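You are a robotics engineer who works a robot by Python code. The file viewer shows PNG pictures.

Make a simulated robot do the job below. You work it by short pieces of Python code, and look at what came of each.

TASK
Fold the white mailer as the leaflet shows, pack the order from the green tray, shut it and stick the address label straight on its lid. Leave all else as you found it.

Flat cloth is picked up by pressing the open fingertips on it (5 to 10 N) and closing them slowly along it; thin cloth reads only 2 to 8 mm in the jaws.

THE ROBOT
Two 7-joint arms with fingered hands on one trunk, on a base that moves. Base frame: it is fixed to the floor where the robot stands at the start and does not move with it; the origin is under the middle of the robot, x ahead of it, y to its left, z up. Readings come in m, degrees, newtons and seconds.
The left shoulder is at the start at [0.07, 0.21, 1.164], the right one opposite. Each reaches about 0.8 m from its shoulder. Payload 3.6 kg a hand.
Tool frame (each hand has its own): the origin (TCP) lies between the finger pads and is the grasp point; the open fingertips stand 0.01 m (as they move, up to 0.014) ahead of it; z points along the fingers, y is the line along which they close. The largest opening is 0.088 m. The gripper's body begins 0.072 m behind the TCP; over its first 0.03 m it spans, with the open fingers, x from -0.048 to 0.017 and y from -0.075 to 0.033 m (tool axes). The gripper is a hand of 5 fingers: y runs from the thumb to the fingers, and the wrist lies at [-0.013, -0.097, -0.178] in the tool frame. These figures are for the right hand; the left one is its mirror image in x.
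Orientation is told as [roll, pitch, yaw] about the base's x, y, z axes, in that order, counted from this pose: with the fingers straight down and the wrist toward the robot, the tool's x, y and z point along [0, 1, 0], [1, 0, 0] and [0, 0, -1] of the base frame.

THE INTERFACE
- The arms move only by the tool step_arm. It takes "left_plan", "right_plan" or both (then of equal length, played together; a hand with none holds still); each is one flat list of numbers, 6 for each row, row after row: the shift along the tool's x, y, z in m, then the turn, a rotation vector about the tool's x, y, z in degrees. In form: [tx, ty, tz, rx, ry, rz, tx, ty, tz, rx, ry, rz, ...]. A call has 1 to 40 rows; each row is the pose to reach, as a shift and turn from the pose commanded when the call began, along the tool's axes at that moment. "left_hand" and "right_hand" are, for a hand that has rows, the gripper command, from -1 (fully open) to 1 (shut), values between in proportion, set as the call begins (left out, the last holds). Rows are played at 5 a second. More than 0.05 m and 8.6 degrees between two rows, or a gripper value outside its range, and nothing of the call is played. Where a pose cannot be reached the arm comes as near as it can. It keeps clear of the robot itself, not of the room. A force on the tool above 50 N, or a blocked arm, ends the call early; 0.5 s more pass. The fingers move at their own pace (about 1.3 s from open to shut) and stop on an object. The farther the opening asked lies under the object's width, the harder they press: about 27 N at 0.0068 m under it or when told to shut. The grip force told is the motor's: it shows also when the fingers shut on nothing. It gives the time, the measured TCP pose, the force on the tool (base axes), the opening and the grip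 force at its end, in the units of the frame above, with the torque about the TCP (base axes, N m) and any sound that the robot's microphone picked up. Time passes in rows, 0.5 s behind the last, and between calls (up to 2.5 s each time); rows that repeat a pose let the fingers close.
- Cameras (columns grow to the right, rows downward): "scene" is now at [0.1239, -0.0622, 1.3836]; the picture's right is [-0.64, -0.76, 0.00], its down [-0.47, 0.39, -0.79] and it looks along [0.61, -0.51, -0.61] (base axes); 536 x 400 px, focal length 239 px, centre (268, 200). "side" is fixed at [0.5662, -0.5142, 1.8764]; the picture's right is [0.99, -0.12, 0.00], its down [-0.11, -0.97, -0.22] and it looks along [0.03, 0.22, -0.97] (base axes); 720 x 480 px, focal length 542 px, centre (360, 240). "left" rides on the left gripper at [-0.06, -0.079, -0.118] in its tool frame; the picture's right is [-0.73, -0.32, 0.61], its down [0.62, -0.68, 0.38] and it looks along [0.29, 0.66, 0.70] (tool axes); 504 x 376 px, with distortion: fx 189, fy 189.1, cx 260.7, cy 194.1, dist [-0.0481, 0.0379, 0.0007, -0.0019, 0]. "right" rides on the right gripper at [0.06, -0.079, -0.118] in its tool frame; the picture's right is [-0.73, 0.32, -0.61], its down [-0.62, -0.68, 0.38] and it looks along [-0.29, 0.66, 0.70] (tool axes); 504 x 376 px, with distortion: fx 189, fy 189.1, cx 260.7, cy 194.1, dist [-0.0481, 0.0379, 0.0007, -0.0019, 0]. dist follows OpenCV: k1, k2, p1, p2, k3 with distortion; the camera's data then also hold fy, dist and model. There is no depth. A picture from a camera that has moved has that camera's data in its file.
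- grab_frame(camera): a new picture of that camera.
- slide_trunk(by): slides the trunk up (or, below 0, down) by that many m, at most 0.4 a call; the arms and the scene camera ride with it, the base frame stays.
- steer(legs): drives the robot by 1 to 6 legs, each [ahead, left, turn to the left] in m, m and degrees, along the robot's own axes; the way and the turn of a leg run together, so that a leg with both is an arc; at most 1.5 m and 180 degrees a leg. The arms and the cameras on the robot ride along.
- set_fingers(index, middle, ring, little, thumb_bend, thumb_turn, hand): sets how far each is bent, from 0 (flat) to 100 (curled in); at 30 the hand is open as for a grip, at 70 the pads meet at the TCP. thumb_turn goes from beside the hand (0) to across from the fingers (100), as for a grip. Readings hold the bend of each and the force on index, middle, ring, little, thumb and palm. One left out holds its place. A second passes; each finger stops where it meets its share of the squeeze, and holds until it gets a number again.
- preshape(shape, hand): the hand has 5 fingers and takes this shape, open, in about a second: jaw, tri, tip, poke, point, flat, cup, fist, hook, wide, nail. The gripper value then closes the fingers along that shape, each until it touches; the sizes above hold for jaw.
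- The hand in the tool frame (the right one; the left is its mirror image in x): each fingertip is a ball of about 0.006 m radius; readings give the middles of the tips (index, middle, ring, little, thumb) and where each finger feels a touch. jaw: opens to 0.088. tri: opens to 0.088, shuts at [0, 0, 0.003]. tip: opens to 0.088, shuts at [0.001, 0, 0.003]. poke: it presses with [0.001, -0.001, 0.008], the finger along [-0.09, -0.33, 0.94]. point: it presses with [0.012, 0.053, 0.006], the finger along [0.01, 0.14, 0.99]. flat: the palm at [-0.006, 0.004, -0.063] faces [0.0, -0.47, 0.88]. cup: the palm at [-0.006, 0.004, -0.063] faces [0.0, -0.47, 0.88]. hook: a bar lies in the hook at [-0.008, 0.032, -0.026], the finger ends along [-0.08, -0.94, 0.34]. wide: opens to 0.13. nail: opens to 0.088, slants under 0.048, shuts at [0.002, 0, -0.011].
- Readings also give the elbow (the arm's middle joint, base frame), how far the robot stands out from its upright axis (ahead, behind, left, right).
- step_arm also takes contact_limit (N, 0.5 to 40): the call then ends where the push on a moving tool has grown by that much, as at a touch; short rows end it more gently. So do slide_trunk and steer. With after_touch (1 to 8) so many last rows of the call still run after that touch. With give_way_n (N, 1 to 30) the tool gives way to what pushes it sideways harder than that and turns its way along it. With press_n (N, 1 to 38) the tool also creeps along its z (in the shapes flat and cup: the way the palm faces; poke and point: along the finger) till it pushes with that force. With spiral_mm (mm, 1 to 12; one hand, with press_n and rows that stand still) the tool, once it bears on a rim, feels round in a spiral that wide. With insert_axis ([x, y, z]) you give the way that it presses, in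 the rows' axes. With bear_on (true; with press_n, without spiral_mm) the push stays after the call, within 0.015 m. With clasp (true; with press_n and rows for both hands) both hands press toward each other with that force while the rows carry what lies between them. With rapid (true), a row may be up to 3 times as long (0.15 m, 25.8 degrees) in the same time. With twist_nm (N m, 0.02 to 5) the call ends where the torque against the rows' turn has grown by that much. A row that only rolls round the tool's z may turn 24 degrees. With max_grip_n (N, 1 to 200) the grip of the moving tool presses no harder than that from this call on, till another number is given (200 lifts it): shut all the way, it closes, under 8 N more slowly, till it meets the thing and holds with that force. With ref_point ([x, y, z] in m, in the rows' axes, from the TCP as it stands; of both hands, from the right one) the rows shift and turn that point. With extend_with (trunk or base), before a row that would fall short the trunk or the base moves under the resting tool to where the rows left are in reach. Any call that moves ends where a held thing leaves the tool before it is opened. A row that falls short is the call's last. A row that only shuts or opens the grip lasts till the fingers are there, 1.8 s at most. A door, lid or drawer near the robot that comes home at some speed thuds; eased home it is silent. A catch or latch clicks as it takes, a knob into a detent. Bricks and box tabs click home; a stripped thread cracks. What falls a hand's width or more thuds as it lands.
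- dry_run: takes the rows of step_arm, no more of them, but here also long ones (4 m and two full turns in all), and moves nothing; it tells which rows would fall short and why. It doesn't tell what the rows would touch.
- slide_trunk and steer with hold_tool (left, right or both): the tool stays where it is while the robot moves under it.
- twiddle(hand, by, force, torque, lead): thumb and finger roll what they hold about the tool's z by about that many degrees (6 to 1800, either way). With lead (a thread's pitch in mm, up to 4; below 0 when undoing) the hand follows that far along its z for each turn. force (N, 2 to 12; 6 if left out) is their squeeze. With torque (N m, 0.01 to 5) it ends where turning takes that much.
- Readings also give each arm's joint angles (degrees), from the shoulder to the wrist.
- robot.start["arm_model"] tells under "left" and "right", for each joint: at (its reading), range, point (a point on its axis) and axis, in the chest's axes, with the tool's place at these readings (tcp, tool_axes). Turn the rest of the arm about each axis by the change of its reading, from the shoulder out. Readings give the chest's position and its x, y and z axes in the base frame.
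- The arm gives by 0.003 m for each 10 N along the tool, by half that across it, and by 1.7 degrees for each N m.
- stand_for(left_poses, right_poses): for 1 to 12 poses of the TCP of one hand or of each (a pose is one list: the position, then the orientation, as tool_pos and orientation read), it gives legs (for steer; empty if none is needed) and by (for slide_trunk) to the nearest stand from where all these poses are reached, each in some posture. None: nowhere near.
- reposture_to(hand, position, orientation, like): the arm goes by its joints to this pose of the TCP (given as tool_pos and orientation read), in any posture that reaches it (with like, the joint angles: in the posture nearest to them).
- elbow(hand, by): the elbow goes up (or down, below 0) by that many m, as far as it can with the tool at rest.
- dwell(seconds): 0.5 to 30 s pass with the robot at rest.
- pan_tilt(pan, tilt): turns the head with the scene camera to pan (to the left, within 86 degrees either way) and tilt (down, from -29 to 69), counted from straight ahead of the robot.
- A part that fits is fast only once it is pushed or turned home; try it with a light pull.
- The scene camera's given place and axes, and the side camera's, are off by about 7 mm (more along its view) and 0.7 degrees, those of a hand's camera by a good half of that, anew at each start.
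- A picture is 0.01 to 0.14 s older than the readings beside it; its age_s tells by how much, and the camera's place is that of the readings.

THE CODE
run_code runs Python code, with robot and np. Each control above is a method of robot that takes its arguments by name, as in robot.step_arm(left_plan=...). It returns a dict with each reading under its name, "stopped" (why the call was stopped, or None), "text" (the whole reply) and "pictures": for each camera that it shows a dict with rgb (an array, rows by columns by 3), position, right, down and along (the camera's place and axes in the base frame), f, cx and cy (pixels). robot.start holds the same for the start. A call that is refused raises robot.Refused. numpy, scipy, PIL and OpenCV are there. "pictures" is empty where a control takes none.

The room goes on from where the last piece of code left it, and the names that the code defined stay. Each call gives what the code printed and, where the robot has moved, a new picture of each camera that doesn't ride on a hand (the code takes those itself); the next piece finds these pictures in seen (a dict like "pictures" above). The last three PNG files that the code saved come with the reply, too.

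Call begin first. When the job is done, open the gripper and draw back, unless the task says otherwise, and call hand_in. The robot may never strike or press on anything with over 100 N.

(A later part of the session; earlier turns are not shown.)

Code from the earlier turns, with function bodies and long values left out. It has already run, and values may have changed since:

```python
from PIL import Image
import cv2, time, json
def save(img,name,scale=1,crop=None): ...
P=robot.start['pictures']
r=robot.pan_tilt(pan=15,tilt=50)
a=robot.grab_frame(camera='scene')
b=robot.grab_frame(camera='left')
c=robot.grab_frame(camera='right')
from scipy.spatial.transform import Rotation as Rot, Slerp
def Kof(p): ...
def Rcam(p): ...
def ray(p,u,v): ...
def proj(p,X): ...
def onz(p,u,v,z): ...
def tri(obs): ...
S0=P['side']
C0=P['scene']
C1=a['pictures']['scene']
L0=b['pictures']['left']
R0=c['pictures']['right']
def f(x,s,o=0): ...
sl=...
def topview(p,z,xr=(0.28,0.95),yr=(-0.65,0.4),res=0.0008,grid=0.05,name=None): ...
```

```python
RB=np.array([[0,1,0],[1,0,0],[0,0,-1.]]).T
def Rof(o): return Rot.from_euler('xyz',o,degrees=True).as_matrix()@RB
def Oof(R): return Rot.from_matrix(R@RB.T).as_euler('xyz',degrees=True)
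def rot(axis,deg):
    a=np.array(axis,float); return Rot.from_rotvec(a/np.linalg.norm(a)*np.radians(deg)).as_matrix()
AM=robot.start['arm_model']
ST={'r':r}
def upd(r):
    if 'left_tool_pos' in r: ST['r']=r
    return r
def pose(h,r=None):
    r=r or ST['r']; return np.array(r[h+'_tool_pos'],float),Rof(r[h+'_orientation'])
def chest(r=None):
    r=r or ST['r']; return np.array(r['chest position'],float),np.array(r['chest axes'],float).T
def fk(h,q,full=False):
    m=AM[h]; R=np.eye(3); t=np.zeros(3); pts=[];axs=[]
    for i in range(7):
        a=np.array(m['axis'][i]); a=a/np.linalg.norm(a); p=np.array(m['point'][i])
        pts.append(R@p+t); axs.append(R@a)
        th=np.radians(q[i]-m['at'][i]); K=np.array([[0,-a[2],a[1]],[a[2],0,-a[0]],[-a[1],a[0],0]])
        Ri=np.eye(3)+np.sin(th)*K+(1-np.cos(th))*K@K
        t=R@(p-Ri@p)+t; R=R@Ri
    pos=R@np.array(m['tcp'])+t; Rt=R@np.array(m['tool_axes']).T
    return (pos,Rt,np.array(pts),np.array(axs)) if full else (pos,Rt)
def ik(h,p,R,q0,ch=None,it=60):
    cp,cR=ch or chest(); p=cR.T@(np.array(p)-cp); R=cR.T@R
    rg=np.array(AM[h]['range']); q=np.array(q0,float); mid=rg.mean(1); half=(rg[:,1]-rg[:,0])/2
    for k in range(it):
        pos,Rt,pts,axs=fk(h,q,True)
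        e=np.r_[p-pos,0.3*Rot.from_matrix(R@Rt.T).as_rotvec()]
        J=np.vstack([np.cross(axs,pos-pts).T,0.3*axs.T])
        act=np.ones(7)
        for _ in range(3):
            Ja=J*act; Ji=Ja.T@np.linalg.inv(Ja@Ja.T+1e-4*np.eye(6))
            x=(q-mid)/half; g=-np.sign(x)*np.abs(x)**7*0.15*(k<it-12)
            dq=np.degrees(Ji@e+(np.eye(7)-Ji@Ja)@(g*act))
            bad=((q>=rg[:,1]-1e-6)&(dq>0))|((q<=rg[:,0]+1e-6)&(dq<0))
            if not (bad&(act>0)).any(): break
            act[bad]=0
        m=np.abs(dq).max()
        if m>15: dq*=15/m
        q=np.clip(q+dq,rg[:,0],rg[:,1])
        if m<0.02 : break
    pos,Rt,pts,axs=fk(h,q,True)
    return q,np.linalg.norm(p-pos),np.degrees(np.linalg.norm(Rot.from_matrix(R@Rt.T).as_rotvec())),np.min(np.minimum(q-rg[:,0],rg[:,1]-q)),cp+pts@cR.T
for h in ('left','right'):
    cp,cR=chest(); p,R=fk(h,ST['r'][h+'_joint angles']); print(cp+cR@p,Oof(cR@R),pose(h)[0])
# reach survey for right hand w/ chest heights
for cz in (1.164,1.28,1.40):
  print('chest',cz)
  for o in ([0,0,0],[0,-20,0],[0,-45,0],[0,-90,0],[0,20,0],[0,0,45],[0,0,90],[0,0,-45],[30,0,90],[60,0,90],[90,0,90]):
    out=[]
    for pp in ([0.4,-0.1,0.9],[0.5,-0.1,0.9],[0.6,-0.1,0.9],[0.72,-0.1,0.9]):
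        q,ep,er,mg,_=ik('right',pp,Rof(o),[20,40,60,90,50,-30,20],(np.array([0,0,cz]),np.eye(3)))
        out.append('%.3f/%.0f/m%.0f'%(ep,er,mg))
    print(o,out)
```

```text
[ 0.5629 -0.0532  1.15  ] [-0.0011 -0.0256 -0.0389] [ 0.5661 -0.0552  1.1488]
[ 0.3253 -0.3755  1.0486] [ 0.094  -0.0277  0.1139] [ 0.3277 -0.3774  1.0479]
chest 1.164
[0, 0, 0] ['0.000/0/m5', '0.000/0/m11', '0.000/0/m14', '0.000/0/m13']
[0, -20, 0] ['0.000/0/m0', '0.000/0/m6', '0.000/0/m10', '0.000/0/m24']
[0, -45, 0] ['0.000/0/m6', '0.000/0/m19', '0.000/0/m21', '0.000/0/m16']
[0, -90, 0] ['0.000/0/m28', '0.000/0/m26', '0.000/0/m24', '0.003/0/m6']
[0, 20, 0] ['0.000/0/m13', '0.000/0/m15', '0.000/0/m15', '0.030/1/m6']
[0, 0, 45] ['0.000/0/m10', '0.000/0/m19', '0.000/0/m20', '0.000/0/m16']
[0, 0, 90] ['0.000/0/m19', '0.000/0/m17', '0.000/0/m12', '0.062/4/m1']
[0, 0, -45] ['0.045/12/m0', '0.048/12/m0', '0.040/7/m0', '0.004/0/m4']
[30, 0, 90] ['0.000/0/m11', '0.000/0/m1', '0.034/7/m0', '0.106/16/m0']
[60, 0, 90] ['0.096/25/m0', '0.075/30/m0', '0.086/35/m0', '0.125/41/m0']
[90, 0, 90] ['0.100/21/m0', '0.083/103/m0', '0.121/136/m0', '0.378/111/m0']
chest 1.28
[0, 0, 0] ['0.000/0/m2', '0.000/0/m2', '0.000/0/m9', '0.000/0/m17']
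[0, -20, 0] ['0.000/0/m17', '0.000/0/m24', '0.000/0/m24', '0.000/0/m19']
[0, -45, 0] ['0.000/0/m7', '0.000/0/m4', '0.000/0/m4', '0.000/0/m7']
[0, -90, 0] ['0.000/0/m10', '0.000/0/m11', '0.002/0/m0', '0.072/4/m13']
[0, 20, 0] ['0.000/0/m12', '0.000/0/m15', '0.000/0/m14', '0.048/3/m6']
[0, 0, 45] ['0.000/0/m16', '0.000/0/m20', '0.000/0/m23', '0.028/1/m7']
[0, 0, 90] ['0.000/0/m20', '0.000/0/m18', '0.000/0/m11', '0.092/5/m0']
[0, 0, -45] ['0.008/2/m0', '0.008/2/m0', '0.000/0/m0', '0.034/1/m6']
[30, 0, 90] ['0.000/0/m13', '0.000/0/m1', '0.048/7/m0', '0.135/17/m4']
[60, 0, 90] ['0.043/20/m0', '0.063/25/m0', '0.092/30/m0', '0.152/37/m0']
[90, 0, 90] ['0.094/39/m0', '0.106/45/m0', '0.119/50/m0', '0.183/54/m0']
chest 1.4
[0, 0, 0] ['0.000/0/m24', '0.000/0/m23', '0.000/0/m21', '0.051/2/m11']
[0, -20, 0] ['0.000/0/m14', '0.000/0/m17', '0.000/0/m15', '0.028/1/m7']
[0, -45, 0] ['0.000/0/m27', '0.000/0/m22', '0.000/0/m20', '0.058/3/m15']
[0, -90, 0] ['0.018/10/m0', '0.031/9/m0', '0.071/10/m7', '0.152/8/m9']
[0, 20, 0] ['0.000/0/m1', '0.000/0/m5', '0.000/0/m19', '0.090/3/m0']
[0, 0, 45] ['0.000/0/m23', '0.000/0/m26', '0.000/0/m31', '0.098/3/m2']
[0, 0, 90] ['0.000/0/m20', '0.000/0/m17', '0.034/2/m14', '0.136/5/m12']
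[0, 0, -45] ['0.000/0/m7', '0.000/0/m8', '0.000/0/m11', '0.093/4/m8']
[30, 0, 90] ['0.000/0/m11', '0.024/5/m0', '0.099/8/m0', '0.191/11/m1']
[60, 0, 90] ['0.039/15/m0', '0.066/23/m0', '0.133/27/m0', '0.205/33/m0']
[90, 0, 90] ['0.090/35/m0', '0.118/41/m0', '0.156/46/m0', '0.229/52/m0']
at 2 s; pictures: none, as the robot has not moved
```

```python
def cmdpose(h):
    p,R=pose(h); F=np.array(ST['r'][h+'_ft_force'],float)
    if np.linalg.norm(F)>1.5:
        Ft=R.T@F; p=p-R@(Ft*np.array([0.00015,0.00015,0.0003]))
    return p,R
def interp(a,b,s):
    rv=Rot.from_matrix(b[1]@a[1].T).as_rotvec()
    return a[0]+(b[0]-a[0])*s, Rot.from_rotvec(rv*s).as_matrix()@a[1]
def dist(a,b): return np.linalg.norm(b[0]-a[0]),np.degrees(np.linalg.norm(Rot.from_matrix(b[1]@a[1].T).as_rotvec()))
def norm_wp(w,prev):
    p,R=w
    p=prev[0] if p is None else np.array(p,float)
    R=prev[1] if R is None else (np.array(R,float) if np.ndim(R)==2 else Rof(R))
    return p,R
def sample(paths,v,w):
    hs=list(paths); cur={h:cmdpose(h) for h in hs}; out={h:[] for h in hs}
    n=max(len(paths[h]) for h in hs)
    for i in range(n):
        nx={h:norm_wp(paths[h][min(i,len(paths[h])-1)],cur[h]) for h in hs}
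        k=max(1,max(int(np.ceil(max(dist(cur[h],nx[h])[0]/v,dist(cur[h],nx[h])[1]/w)-1e-6)) for h in hs))
        for h in hs:
            out[h]+= [interp(cur[h],nx[h],(j+1)/k) for j in range(k)]
        cur=nx
    return out
def rows(base,seq):
    o=[]
    for p,R in seq:
        o+=list(base[1].T@(p-base[0]))+list(np.degrees(Rot.from_matrix(base[1].T@R).as_rotvec()))
    return [float(x) for x in o]
def brief(r=None,hs=('left','right')):
    r=r or ST['r']
    for h in hs:
        print(' %s p%s o%s F%s w%.4f g%.1f ff%s q%s'%(h[0].upper(),r[h+'_tool_pos'],r[h+'_orientation'],r[h+'_ft_force'],r[h+'_gripper_width'],r[h+'_grasp_force'],r[h+'_finger forces'],[int(round(x)) for x in r[h+'_joint angles']]))
KNOWN=set(robot.start.keys())|{'pictures'}
def extras(r):
    for l in r['text'].split('\n'):
        k=l.split(':')[0]
        if k not in KNOWN and l.strip(): print('  !',l)
def go(L=None,R=None,v=0.025,w=6,hold=0,quiet=False,**kw):
    paths={}
    for h,x in (('left',L),('right',R)):
        if x is not None: paths[h]=x if isinstance(x,list) else [x]
    sq=sample(paths,v,w)
    for h in sq: sq[h]+=[sq[h][-1]]*hold
    n=len(next(iter(sq.values()))); base={h:cmdpose(h) for h in sq}
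    for i in range(0,n,40):
        args={h+'_plan':rows(base[h],sq[h][i:i+40]) for h in sq}
        r=upd(robot.step_arm(**args,**kw)); extras(r)
        if r['stopped']: print('  STOPPED:',r['stopped']); break
        base={h:sq[h][min(i+39,n-1)] for h in sq}
    if not quiet: brief(r,list(sq))
    for h in sq:
        d=dist(pose(h),sq[h][-1])
        if not r['stopped'] and (d[0]>0.004 or d[1]>2.5) and 'press_n' not in kw: print('  OFF',h,np.round(d,4))
    return r
def dry(L=None,R=None,v=0.05,w=8):
    paths={}
    for h,x in (('left',L),('right',R)):
        if x is not None: paths[h]=x if isinstance(x,list) else [x]
    sq=sample(paths,v,w); n=len(next(iter(sq.values())))
    idx=np.unique(np.round(np.linspace(0,n-1,min(n,40))).astype(int))
    r=robot.dry_run(**{h+'_plan':rows(cmdpose(h),[sq[h][i] for i in idx]) for h in sq}); print('dry:',r['text']); return r
def grab(c): return robot.grab_frame(camera=c)['pictures'][c]
def shape(h,s): r=upd(robot.preshape(shape=s,hand=h)); extras(r); return r
def fingers(h,**k): r=upd(robot.set_fingers(hand=h,**k)); extras(r); return r
def tips(h,r=None):
    r=r or ST['r']; p,R=pose(h,r); return p+np.array(r[h+'_fingertips'])@R.T
def head(p,t): return upd(robot.pan_tilt(pan=p,tilt=t))
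r=upd(robot.slide_trunk(by=0.10)); brief()
dry(L=([0.45,0.15,1.12],[0,-30,0]),R=([0.45,-0.2,1.12],[0,-30,0]))
```

```text
L p[0.5661, -0.0551, 1.2487] o[0.0, 0.1, 0.0] F[-0.9, -0.4, 0.3] w0.0878 g0.1 ff[0.0, 0.1, 0.1, 0.0, 0.0, 0.1] q[117, 8, -96, 80, 81, -81, 73]
 R p[0.328, -0.3782, 1.1481] o[0.2, 0.2, 0.1] F[0.4, 0.6, -0.4] w0.0875 g0.1 ff[0.1, 0.0, 0.1, 0.0, 0.0, 0.1] q[-58, 66, 82, 142, 82, -81, 29]
dry: left hand would fall short: row 6 (row 6: joint 4, 6 at its end (1 is at the shoulder); short by 0.037 m and 4.0 degrees; the last pose is in reach with the trunk moved by 0.1 m; with extend_with the robot looks for a place from which the rows are in reach)
right hand would fall short: row 1, 2, 3, 4, 5, 6 (row 1: joint 4 at its end (1 is at the shoulder); short by 0.021 m and 3.0 degrees; the last pose is in reach with the trunk moved by 0.1 m; with extend_with the robot looks for a place from which the rows are in reach)
left fingertips at the last pose, as now bent (base frame): [[0.492, 0.147, 1.143], [0.494, 0.161, 1.143], [0.492, 0.175, 1.146], [0.482, 0.188, 1.159], [0.406, 0.152, 1.095]]
right fingertips at the last pose, as now bent (base frame): [[0.493, -0.193, 1.143], [0.494, -0.207, 1.143], [0.493, -0.221, 1.145], [0.483, -0.234, 1.158], [0.407, -0.198, 1.094]]
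at 4 s; pictures: scene, side
```

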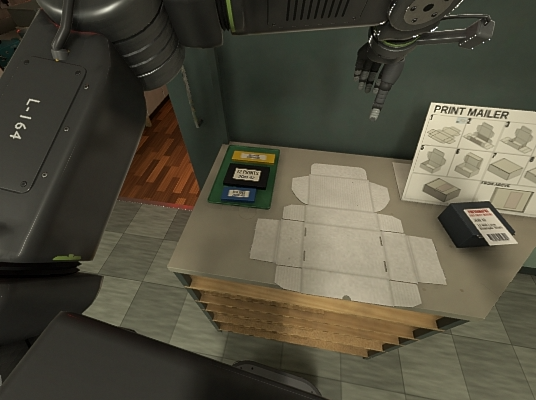

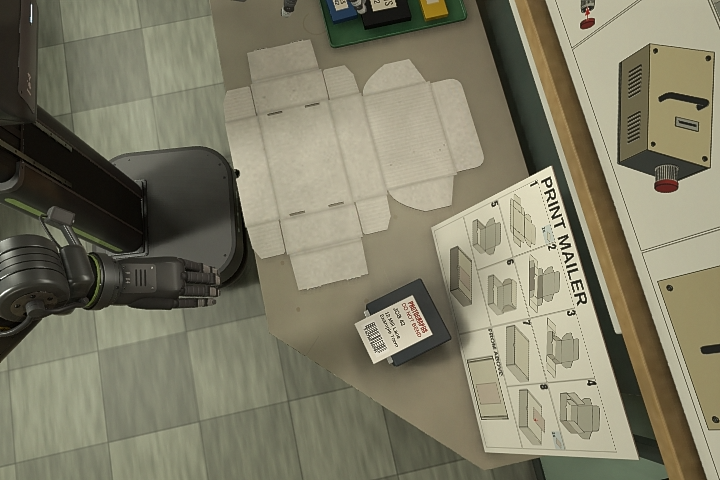

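```python
def avg(c,n=6):
    ps=[grab(c) for _ in range(n)]; p=dict(ps[0]); p['rgb']=np.mean([q['rgb'] for q in ps],0).round().astype(np.uint8); return p
S1=avg('side',8)
def planeview(p,O,ex,ey,xr,yr,res=0.0005,grid=0.02,name=None,gain=None):
    xs=np.arange(xr[0],xr[1],res); ys=np.arange(yr[1],yr[0],-res)
    Y,X=np.meshgrid(ys,xs,indexing='ij')
    W=np.array(O)+X.reshape(-1,1)*np.array(ex)+Y.reshape(-1,1)*np.array(ey)
    uv=proj(p,W).reshape(X.shape+(2,)).astype(np.float32)
    im=cv2.remap(p['rgb'],uv[...,0],uv[...,1],cv2.INTER_CUBIC)
    if gain: im=np.clip((im.astype(float)-gain[0])*255/(gain[1]-gain[0]),0,255).astype(np.uint8)
    if grid:
        ov=im.copy(); T=[]
        for x in np.arange(np.ceil(xr[0]/grid)*grid,xr[1],grid):
            j=int(round((x-xr[0])/res)); cv2.line(ov,(j,0),(j,im.shape[0]),(0,200,255),1); T.append(('%d'%round(x*1000),(j+1,12)))
        for y in np.arange(np.ceil(yr[0]/grid)*grid,yr[1],grid):
            i=int(round((yr[1]-y)/res)); cv2.line(ov,(0,i),(im.shape[1],i),(0,200,255),1); T.append(('%d'%round(y*1000),(0,i-2)))
        im=cv2.addWeighted(im,0.8,ov,0.2,0)
        for t,xy in T: cv2.putText(im,t,xy,0,0.36,(255,255,0),1)
    if name: Image.fromarray(im).save(name)
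    return im
pts={k:onz(S1,v[0][1],v[0][2],0.862) for k,v in sl.items()}; print(pts)
cen=np.mean(list(pts.values()),0); d=(pts['rf']+pts['rn']-pts['lf']-pts['ln']); yaw=np.degrees(np.arctan2(d[1],d[0]))+90; print(cen,yaw)
ex=rot([0,0,1],yaw)@[0,-1,0]; ey=rot([0,0,1],yaw)@[1,0,0]
planeview(S1,cen,ex,ey,(-0.28,0.28),(-0.16,0.37),res=0.00045,name='a.png',gain=(90,215));
```

```text
{'rf': array([ 0.5543, -0.2035,  0.862 ]), 'rn': array([ 0.477 , -0.2136,  0.862 ]), 'lf': array([0.5277, 0.0108, 0.862 ]), 'ln': array([0.4506, 0.0011, 0.862 ])}
[ 0.5024 -0.1013  0.862 ] 7.040238187714678
at 4 s; pictures: a.png
```

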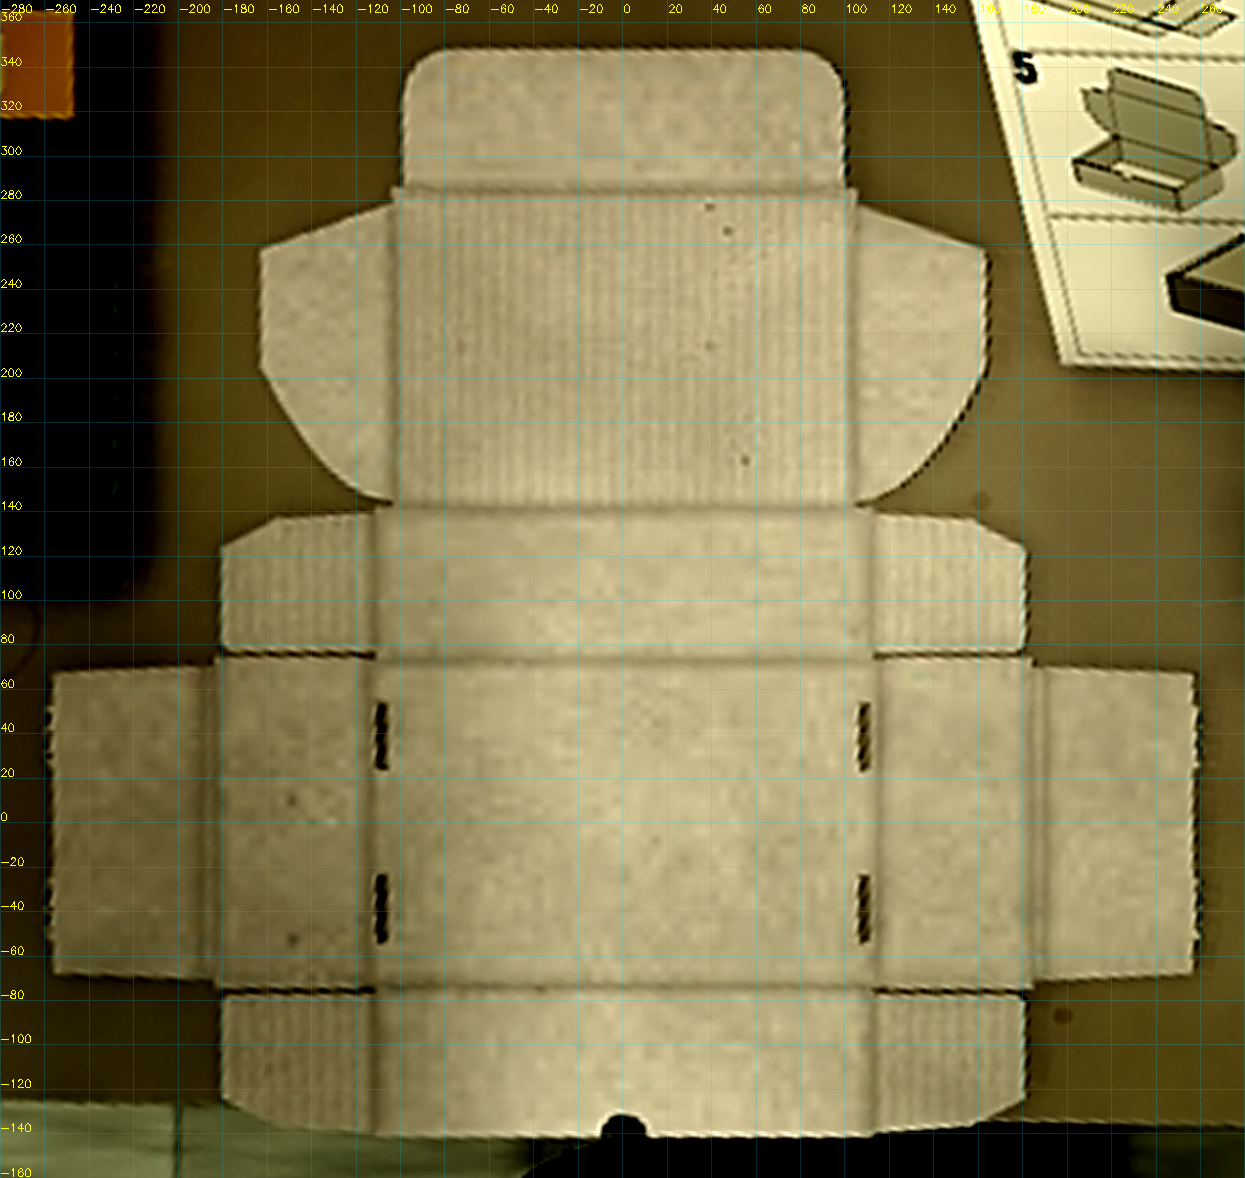

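```python
head(-80,35); A=grab('scene'); save(A['rgb'],'a.png',2)
head(80,35); B=grab('scene'); save(B['rgb'],'b.png',2)
head(-5,50)
print(A['position'],B['position'])
```

```text
[ 0.0693 -0.0957  1.487 ] [0.0694 0.091  1.4873]
at 10 s; pictures: scene, side, a.png, b.png
```

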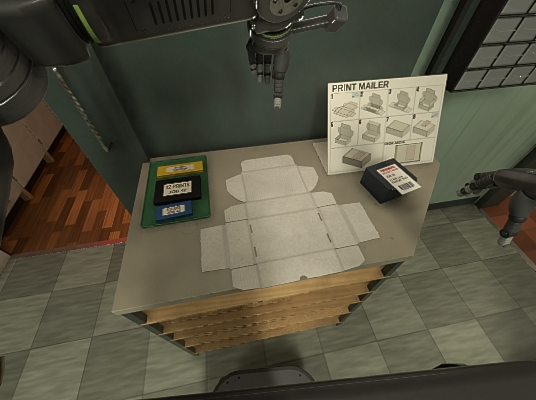

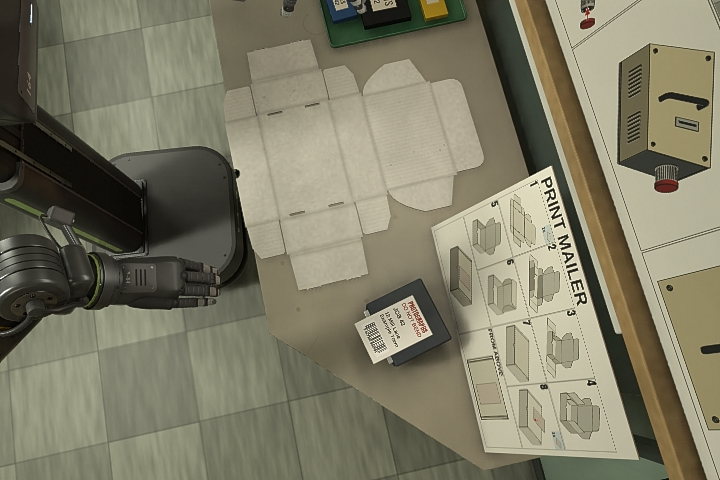

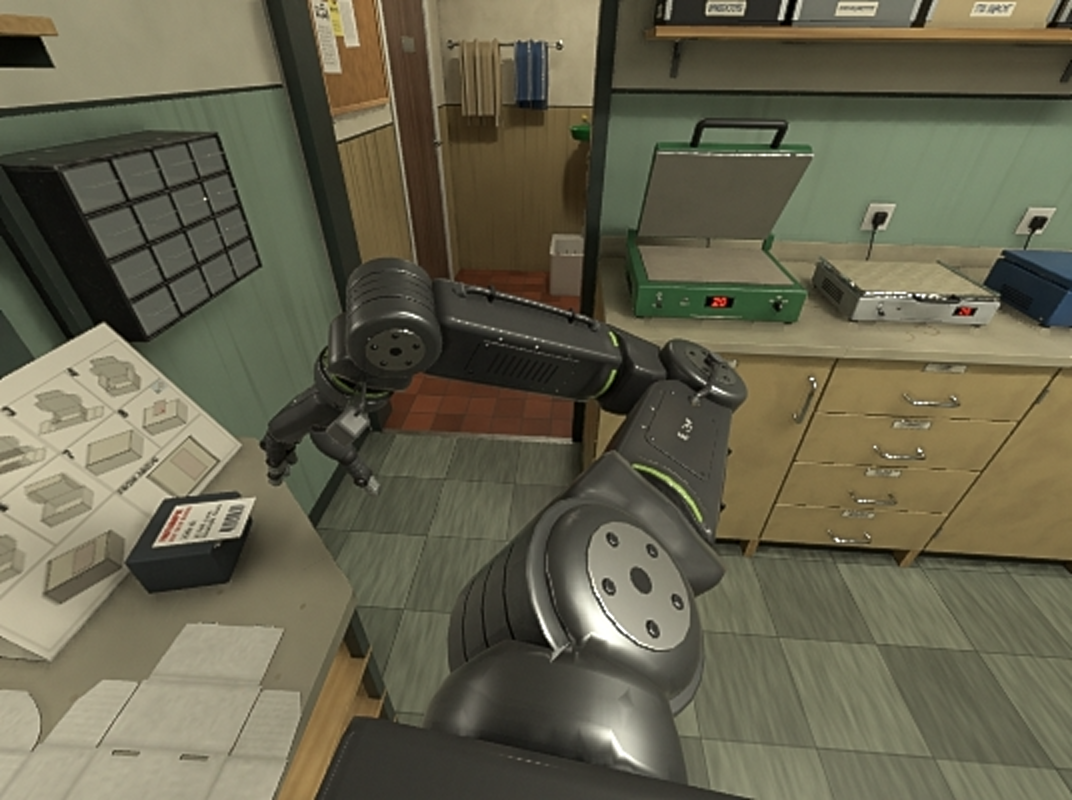

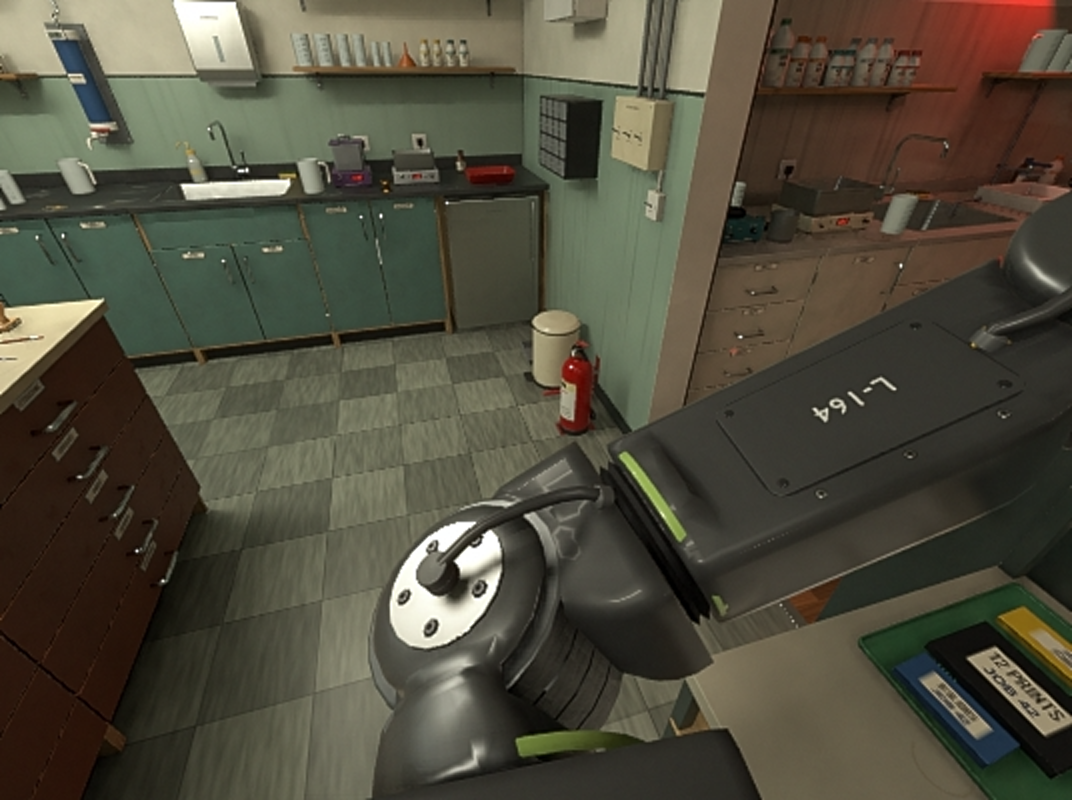

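```python
print(onz(B,102,255,0),onz(B,55,378,0),onz(A,375,277,0),onz(A,453,283,0))
def drive_to(x,y,hd,**kw):
    X,Y,H=ST['r']['robot x, y, heading']; d=rot([0,0,1],-H)@np.array([x-X,y-Y,0])
    legs=[]
    if np.linalg.norm(d)>0.002: legs.append([float(d[0]),float(d[1]),0])
    if abs(hd-H)>0.5: legs.append([0,0,float(hd-H)])
    r=upd(robot.steer(legs=legs,**kw)); extras(r); print(r['stopped'],r['robot x, y, heading'],r['chest position']); return r
isl=onz(B,55,378,0)
if isl[0]<-0.55:
    t=cen-0.58*ey; drive_to(t[0],t[1],7); brief()
```

```text
[-1.0345  1.6514  0.    ] [-0.951   0.7737 -0.    ] [-0.5192 -1.3368  0.    ] [-1.0657 -1.3813  0.    ]
None [-0.0711, -0.175, 7.0] [-0.0712, -0.1772, 1.2643]
 L p[0.4927, -0.1623, 1.2487] o[0.2, 0.1, 6.8] F[-0.6, -0.1, 0.0] w0.0878 g0.0 ff[0.1, 0.0, 0.0, 0.0, 0.1, 0.1] q[117, 8, -96, 80, 81, -81, 73]
 R p[0.2976, -0.5111, 1.1478] o[0.2, 0.1, 7.0] F[0.4, -0.7, -0.2] w0.0875 g0.0 ff[0.0, 0.1, 0.1, 0.0, 0.0, 0.0] q[-58, 66, 82, 142, 81, -81, 29]
at 13 s; pictures: scene, side
```

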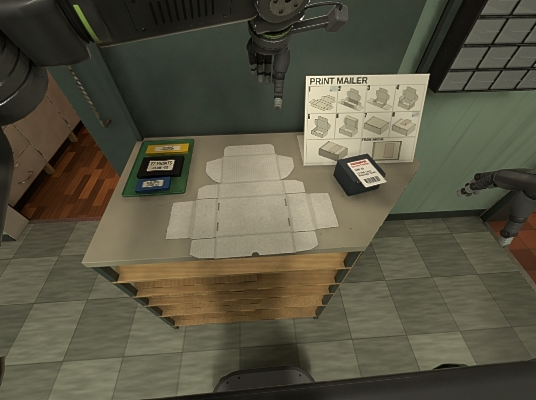

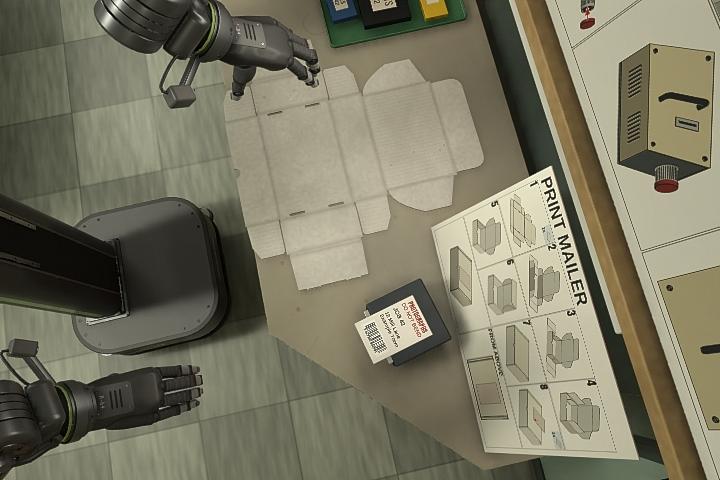

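```python
BX={'c':cen.copy(),'yaw':yaw}
def axes(): 
    Rz=rot([0,0,1],BX['yaw']); return np.stack([Rz@[0,-1,0],Rz@[1,0,0],[0,0,1]],1)
def W(u,v=None,h=None):
    x=np.array(u,float) if v is None else np.array([u,v,h],float)
    return BX['c']+(x/1000)@axes().T
def Wi(p): return ((np.array(p)-BX['c'])@axes())*1000
def O(r,p,y): return rot([0,0,1],BX['yaw'])@Rof([r,p,y])
def Dv(u,v,h): return axes()@np.array([u,v,h],float)/1000
dry(L=(W(-170,-20,200),O(0,0,-45)),R=(W(170,-20,200),O(0,0,45)))
```

```text
dry: every row is in reach
left fingertips at the last pose, as now bent (base frame): [[0.497, 0.033, 1.061], [0.506, 0.044, 1.06], [0.514, 0.055, 1.063], [0.521, 0.067, 1.078], [0.421, 0.098, 1.061]]
right fingertips at the last pose, as now bent (base frame): [[0.528, -0.228, 1.06], [0.54, -0.236, 1.059], [0.551, -0.245, 1.062], [0.56, -0.254, 1.079], [0.471, -0.31, 1.061]]
at 13 s; pictures: scene, side
```

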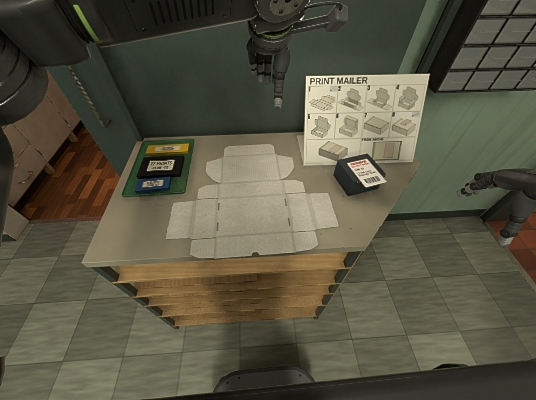

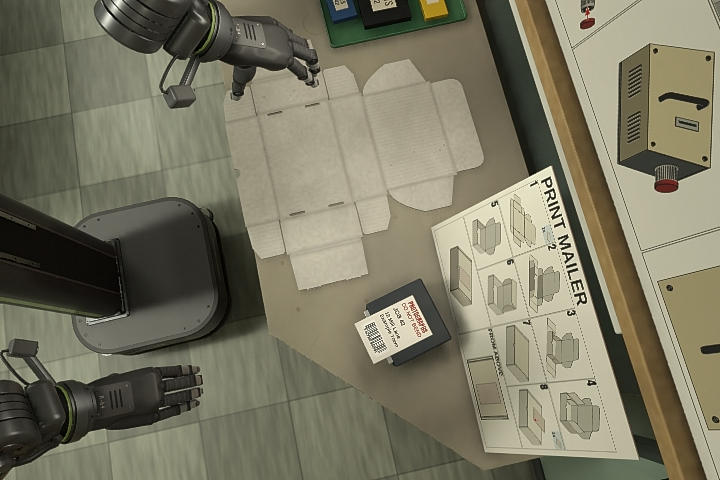

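```python
go(L=(W(-110,-40,200),O(0,0,0)),R=(W(90,0,170),O(0,0,0)))
def tile(ims,cols,name=None):
    h=max(i.shape[0] for i in ims); w=max(i.shape[1] for i in ims); rws=(len(ims)+cols-1)//cols
    T=np.zeros((h*rws,w*cols,3),np.uint8)
    for k,i in enumerate(ims): T[(k//cols)*h:(k//cols)*h+i.shape[0],(k%cols)*w:(k%cols)*w+i.shape[1]]=i
    if name: Image.fromarray(T).save(name)
    return T
def virt(p,target,fov=40,size=(600,500),up=(0,0,1)):
    o=np.array(p['position']); z=np.array(target)-o; z/=np.linalg.norm(z)
    x=np.cross(z,np.array(up,float)); x/=np.linalg.norm(x); y=np.cross(z,x)
    fv=size[0]/2/np.tan(np.radians(fov/2))
    U,V=np.meshgrid(np.arange(size[0]),np.arange(size[1]))
    D=z+((U.ravel()-size[0]/2)/fv)[:,None]*x+((V.ravel()-size[1]/2)/fv)[:,None]*y
    uv=proj(p,o+D).reshape(size[1],size[0],2).astype(np.float32)
    return {'rgb':cv2.remap(p['rgb'],uv[...,0],uv[...,1],cv2.INTER_CUBIC),'position':o,'right':x,'down':y,'along':z,'f':fv,'cx':size[0]/2,'cy':size[1]/2}
save(grab('left')['rgb'],'a.png',2); save(grab('right')['rgb'],'b.png',2)
```

```text
! right hand out of reach, approached as far as the arm can: row 16 (row 16: joint 1, 2 at its end (1 is at the shoulder); short by 0.023 m and 0.0 degrees)
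  ! left joints allow a turn about the tool's z of: [120.0, -90.0]
  ! right joints allow a turn about the tool's z of: [0.0, -40.0]
 L p[0.451, -0.0041, 1.0729] o[0.1, 0.1, 6.8] F[-0.1, -0.3, -0.1] w0.0878 g0.0 ff[0.1, 0.1, 0.0, 0.1, 0.0, 0.0] q[113, 35, -120, 112, 62, -61, 88]
 R p[0.4875, -0.2262, 1.047] o[0.1, 0.1, 7.0] F[-0.3, -0.5, 0.1] w0.0879 g0.0 ff[0.1, 0.0, 0.0, 0.1, 0.0, 0.0] q[-66, 147, 52, 110, 59, -54, 91]
  OFF left [0.0131 0.2788]
  OFF right [0.0465 0.1471]
at 17 s; pictures: scene, side, a.png, b.png
```

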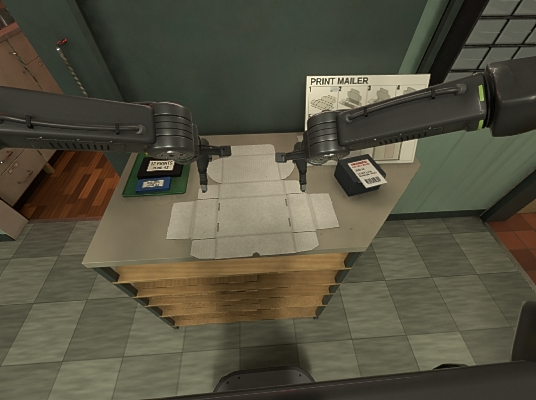

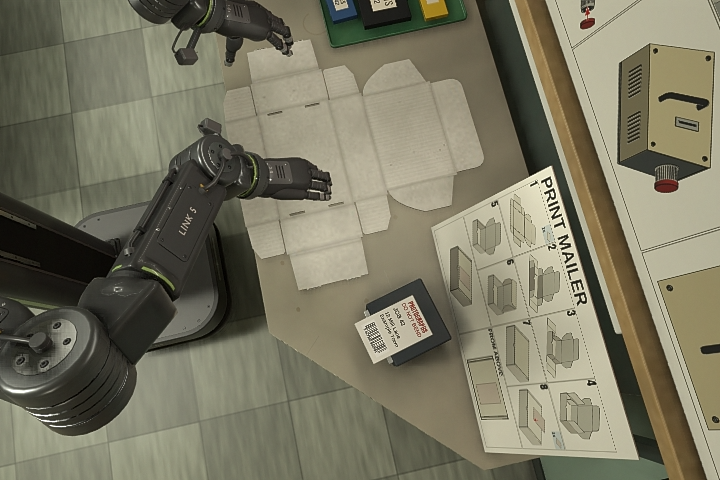

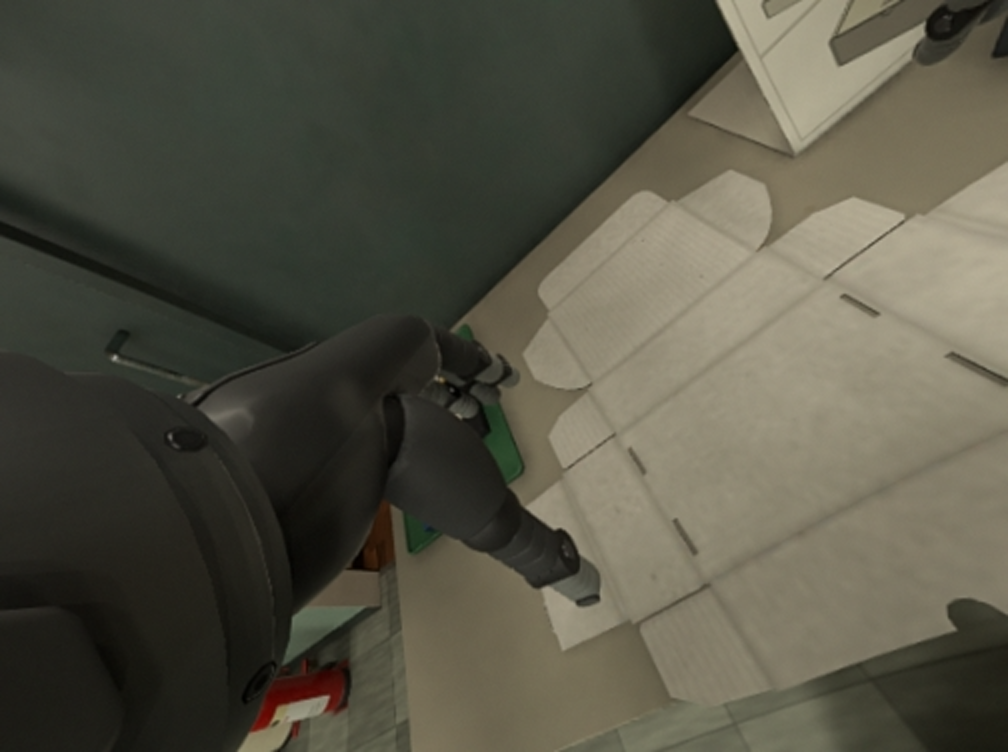

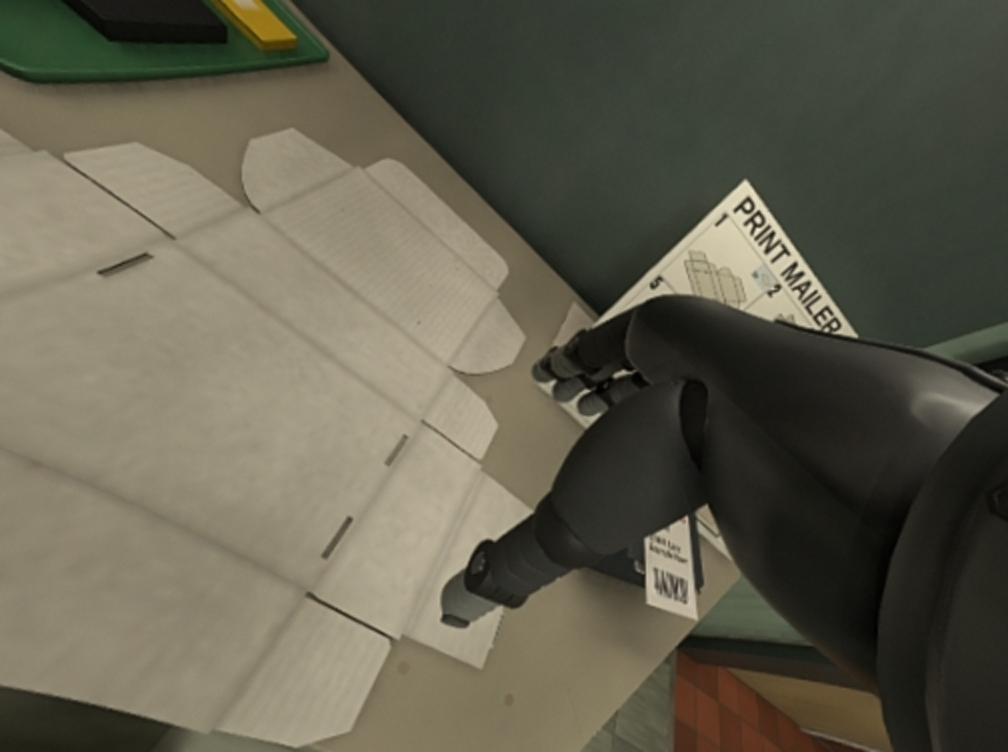

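```python
def go(L=None,R=None,v=0.025,w=6,hold=0,quiet=False,check=True,**kw):
    paths={}
    for h,x in (('left',L),('right',R)):
        if x is not None: paths[h]=x if isinstance(x,list) else [x]
    sq=sample(paths,v,w)
    for h in sq: sq[h]+=[sq[h][-1]]*hold
    n=len(next(iter(sq.values()))); base={h:cmdpose(h) for h in sq}
    if check:
        idx=np.unique(np.round(np.linspace(0,n-1,min(n,40))).astype(int))
        d=robot.dry_run(**{h+'_plan':rows(base[h],[sq[h][i] for i in idx]) for h in sq})
        if 'every row is in reach' not in d['text']: raise RuntimeError('dry run (%d rows): '%n+d['text'])
    for i in range(0,n,40):
        args={h+'_plan':rows(base[h],sq[h][i:i+40]) for h in sq}
        r=upd(robot.step_arm(**args,**kw)); extras(r)
        if r['stopped']: print('  STOPPED:',r['stopped']); break
        base={h:sq[h][min(i+39,n-1)] for h in sq}
    if not quiet: brief(r,list(sq))
    for h in sq:
        d=dist(pose(h),sq[h][-1])
        if not r['stopped'] and (d[0]>0.004 or d[1]>2.5) and 'press_n' not in kw: print('  OFF',h,np.round(d,4))
    return r
def brief(r=None,hs=('left','right')):
    r=r or ST['r']
    for h in hs:
        p,R=pose(h,r); F=np.array(r[h+'_ft_force'])@axes()
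        print(' %s uvh%s o%s F%s w%.1f g%.1f ff%s q%s'%(h[0].upper(),np.round(Wi(p),1),np.round(Oof(rot([0,0,1],-BX['yaw'])@R),1),np.round(F,1),r[h+'_gripper_width']*1000,r[h+'_grasp_force'],r[h+'_finger forces'],[int(round(x)) for x in r[h+'_joint angles']]))
def repost(h,p,R,like):
    r=upd(robot.reposture_to(hand=h,position=[float(x) for x in p],orientation=[float(x) for x in Oof(R)],like=[float(x) for x in like])); extras(r); print(r['stopped']); brief(r,[h]); return r
go(L=(W(-250,-60,220),O(0,0,-30)))
r=upd(robot.steer(legs=[[-0.2,0,0]]))
p=W(220,-260,220); R=O(0,0,30)
q=ik('right',p,R,[90,35,-100,112,62,-61,70]); print(q[:4])
repost('right',p,R,q[0])
```

```text
! left joints allow a turn about the tool's z of: [80.0, -120.0]
 L uvh[-249.3  -62.1  219.5] o[ -0.2  -0.3 -29.5] F[0.8 0.2 0.1] w87.8 g0.0 ff[0.0, 0.0, 0.0, 0.1, 0.1, 0.0] q[116, 67, -123, 113, 85, -42, 19]
(array([ 91.3802,  64.7053, -92.9929, 112.4657,  76.7624, -53.1673,  22.3403]), np.float64(8.177753015982706e-09), np.float64(2.197981342005171e-06), np.float64(27.832723624070965))
None
 R uvh[ 220.4 -258.9  220.5] o[ 0.   0.3 29.9] F[-0.7 -0.6  0. ] w87.9 g0.0 ff[0.0, 0.0, 0.0, 0.0, 0.0, 0.0] q[88, 65, -88, 114, 76, -56, 23]
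at 25 s; pictures: scene, side
```

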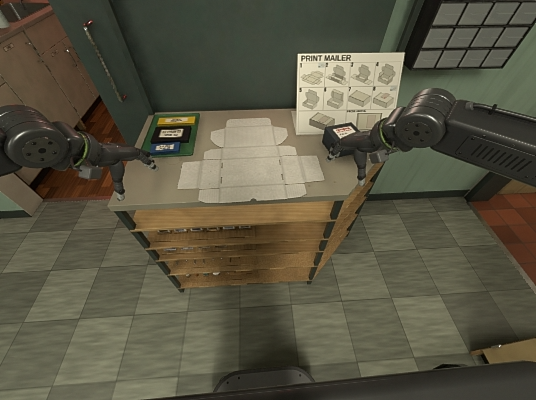

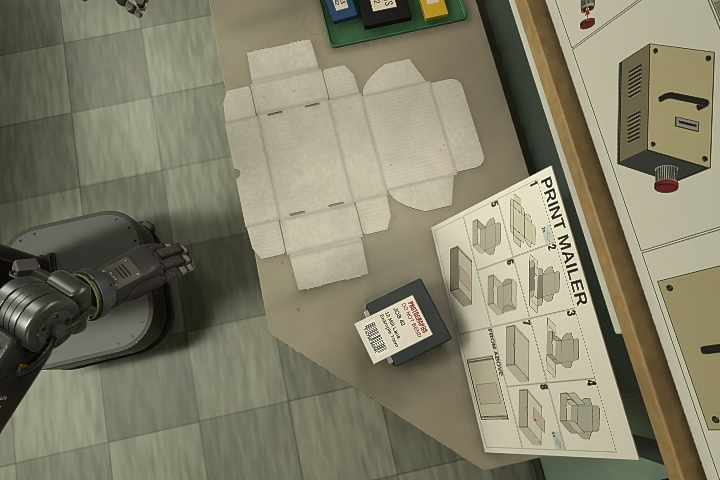

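```python
def Rzy(z,y):
    z=axes()@np.array(z,float); y=axes()@np.array(y,float); z/=np.linalg.norm(z); y=y-z*(y@z); y/=np.linalg.norm(y); return np.stack([np.cross(y,z),y,z],1)
go(R=(W(200,-130,300),Rzy([-0.5,1,0],[1,0.5,0])))
def profile(h,c='side',x=0.0,res=0.0005):
    p,R=pose(h); im=planeview(avg(c,3),p+R[:,0]*x,R[:,1],-R[:,2],(-0.13,0.11),(-0.03,0.2),res=res,gain=(0,170))
    for t in ST['r'][h+'_fingertips']: cv2.circle(im,(int((t[1]+0.13)/res),int((0.2+t[2])/res)),2,(255,0,0),-1)
    return im
ims=[]
for s in ['jaw','point','poke','flat','nail','hook']:
    r=shape('right',s); print(s,r['right_bend'],r['right_fingertips']); ims.append(profile('right'))
tile(ims,3,'a.png');
```

```text
! right joints allow a turn about the tool's z of: [80.0, -230.0]
 R uvh[ 198.8 -132.6  298.8] o[ 89.9   0.1 -63.3] F[-0.1  0.  -0.6] w87.9 g0.0 ff[0.0, 0.1, 0.0, 0.1, 0.0, 0.0] q[32, 35, -36, 110, -26, -58, 154]
jaw [30.0, 30.0, 30.0, 30.0, 30.0, 97.0] [[0.0051, 0.0491, 0.0018], [-0.009, 0.05, 0.0031], [-0.0232, 0.05, -0.0001], [-0.0354, 0.0479, -0.0167], [0.0002, -0.0496, 0.0008]]
point [28.0, 96.0, 96.0, 95.0, 97.0, 58.0] [[0.0119, 0.0542, 0.0], [-0.0077, -0.0076, -0.0429], [-0.0207, -0.0091, -0.0472], [-0.032, -0.0092, -0.0506], [0.0158, 0.0279, -0.022]]
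poke [67.0, 90.0, 91.0, 93.0, 100.0, 92.0] [[0.0017, 0.0052, 0.0043], [-0.0066, -0.0022, -0.0348], [-0.021, -0.0061, -0.0415], [-0.0317, -0.0064, -0.0468], [0.0086, 0.0018, -0.0319]]
flat [3.0, 5.0, 9.0, 19.0, 35.0, 23.0] [[0.0083, 0.0772, -0.0156], [-0.0092, 0.083, -0.0095], [-0.0266, 0.0742, -0.0119], [-0.0468, 0.0534, -0.0222], [0.0372, 0.0444, -0.0382]]
nail [31.0, 91.0, 91.0, 92.0, 32.0, 91.0] [[0.0, 0.0464, 0.004], [-0.0078, -0.0034, -0.0362], [-0.0207, -0.0069, -0.0405], [-0.0323, -0.0068, -0.0458], [0.0087, -0.0429, 0.004]]
hook [58.0, 51.0, 53.0, 62.0, 74.0, 17.0] [[0.0071, 0.0277, -0.0132], [-0.0087, 0.0325, -0.008], [-0.024, 0.0297, -0.0109], [-0.0401, 0.0211, -0.0237], [0.0412, 0.0413, -0.0353]]
at 38 s; pictures: scene, side, a.png
```

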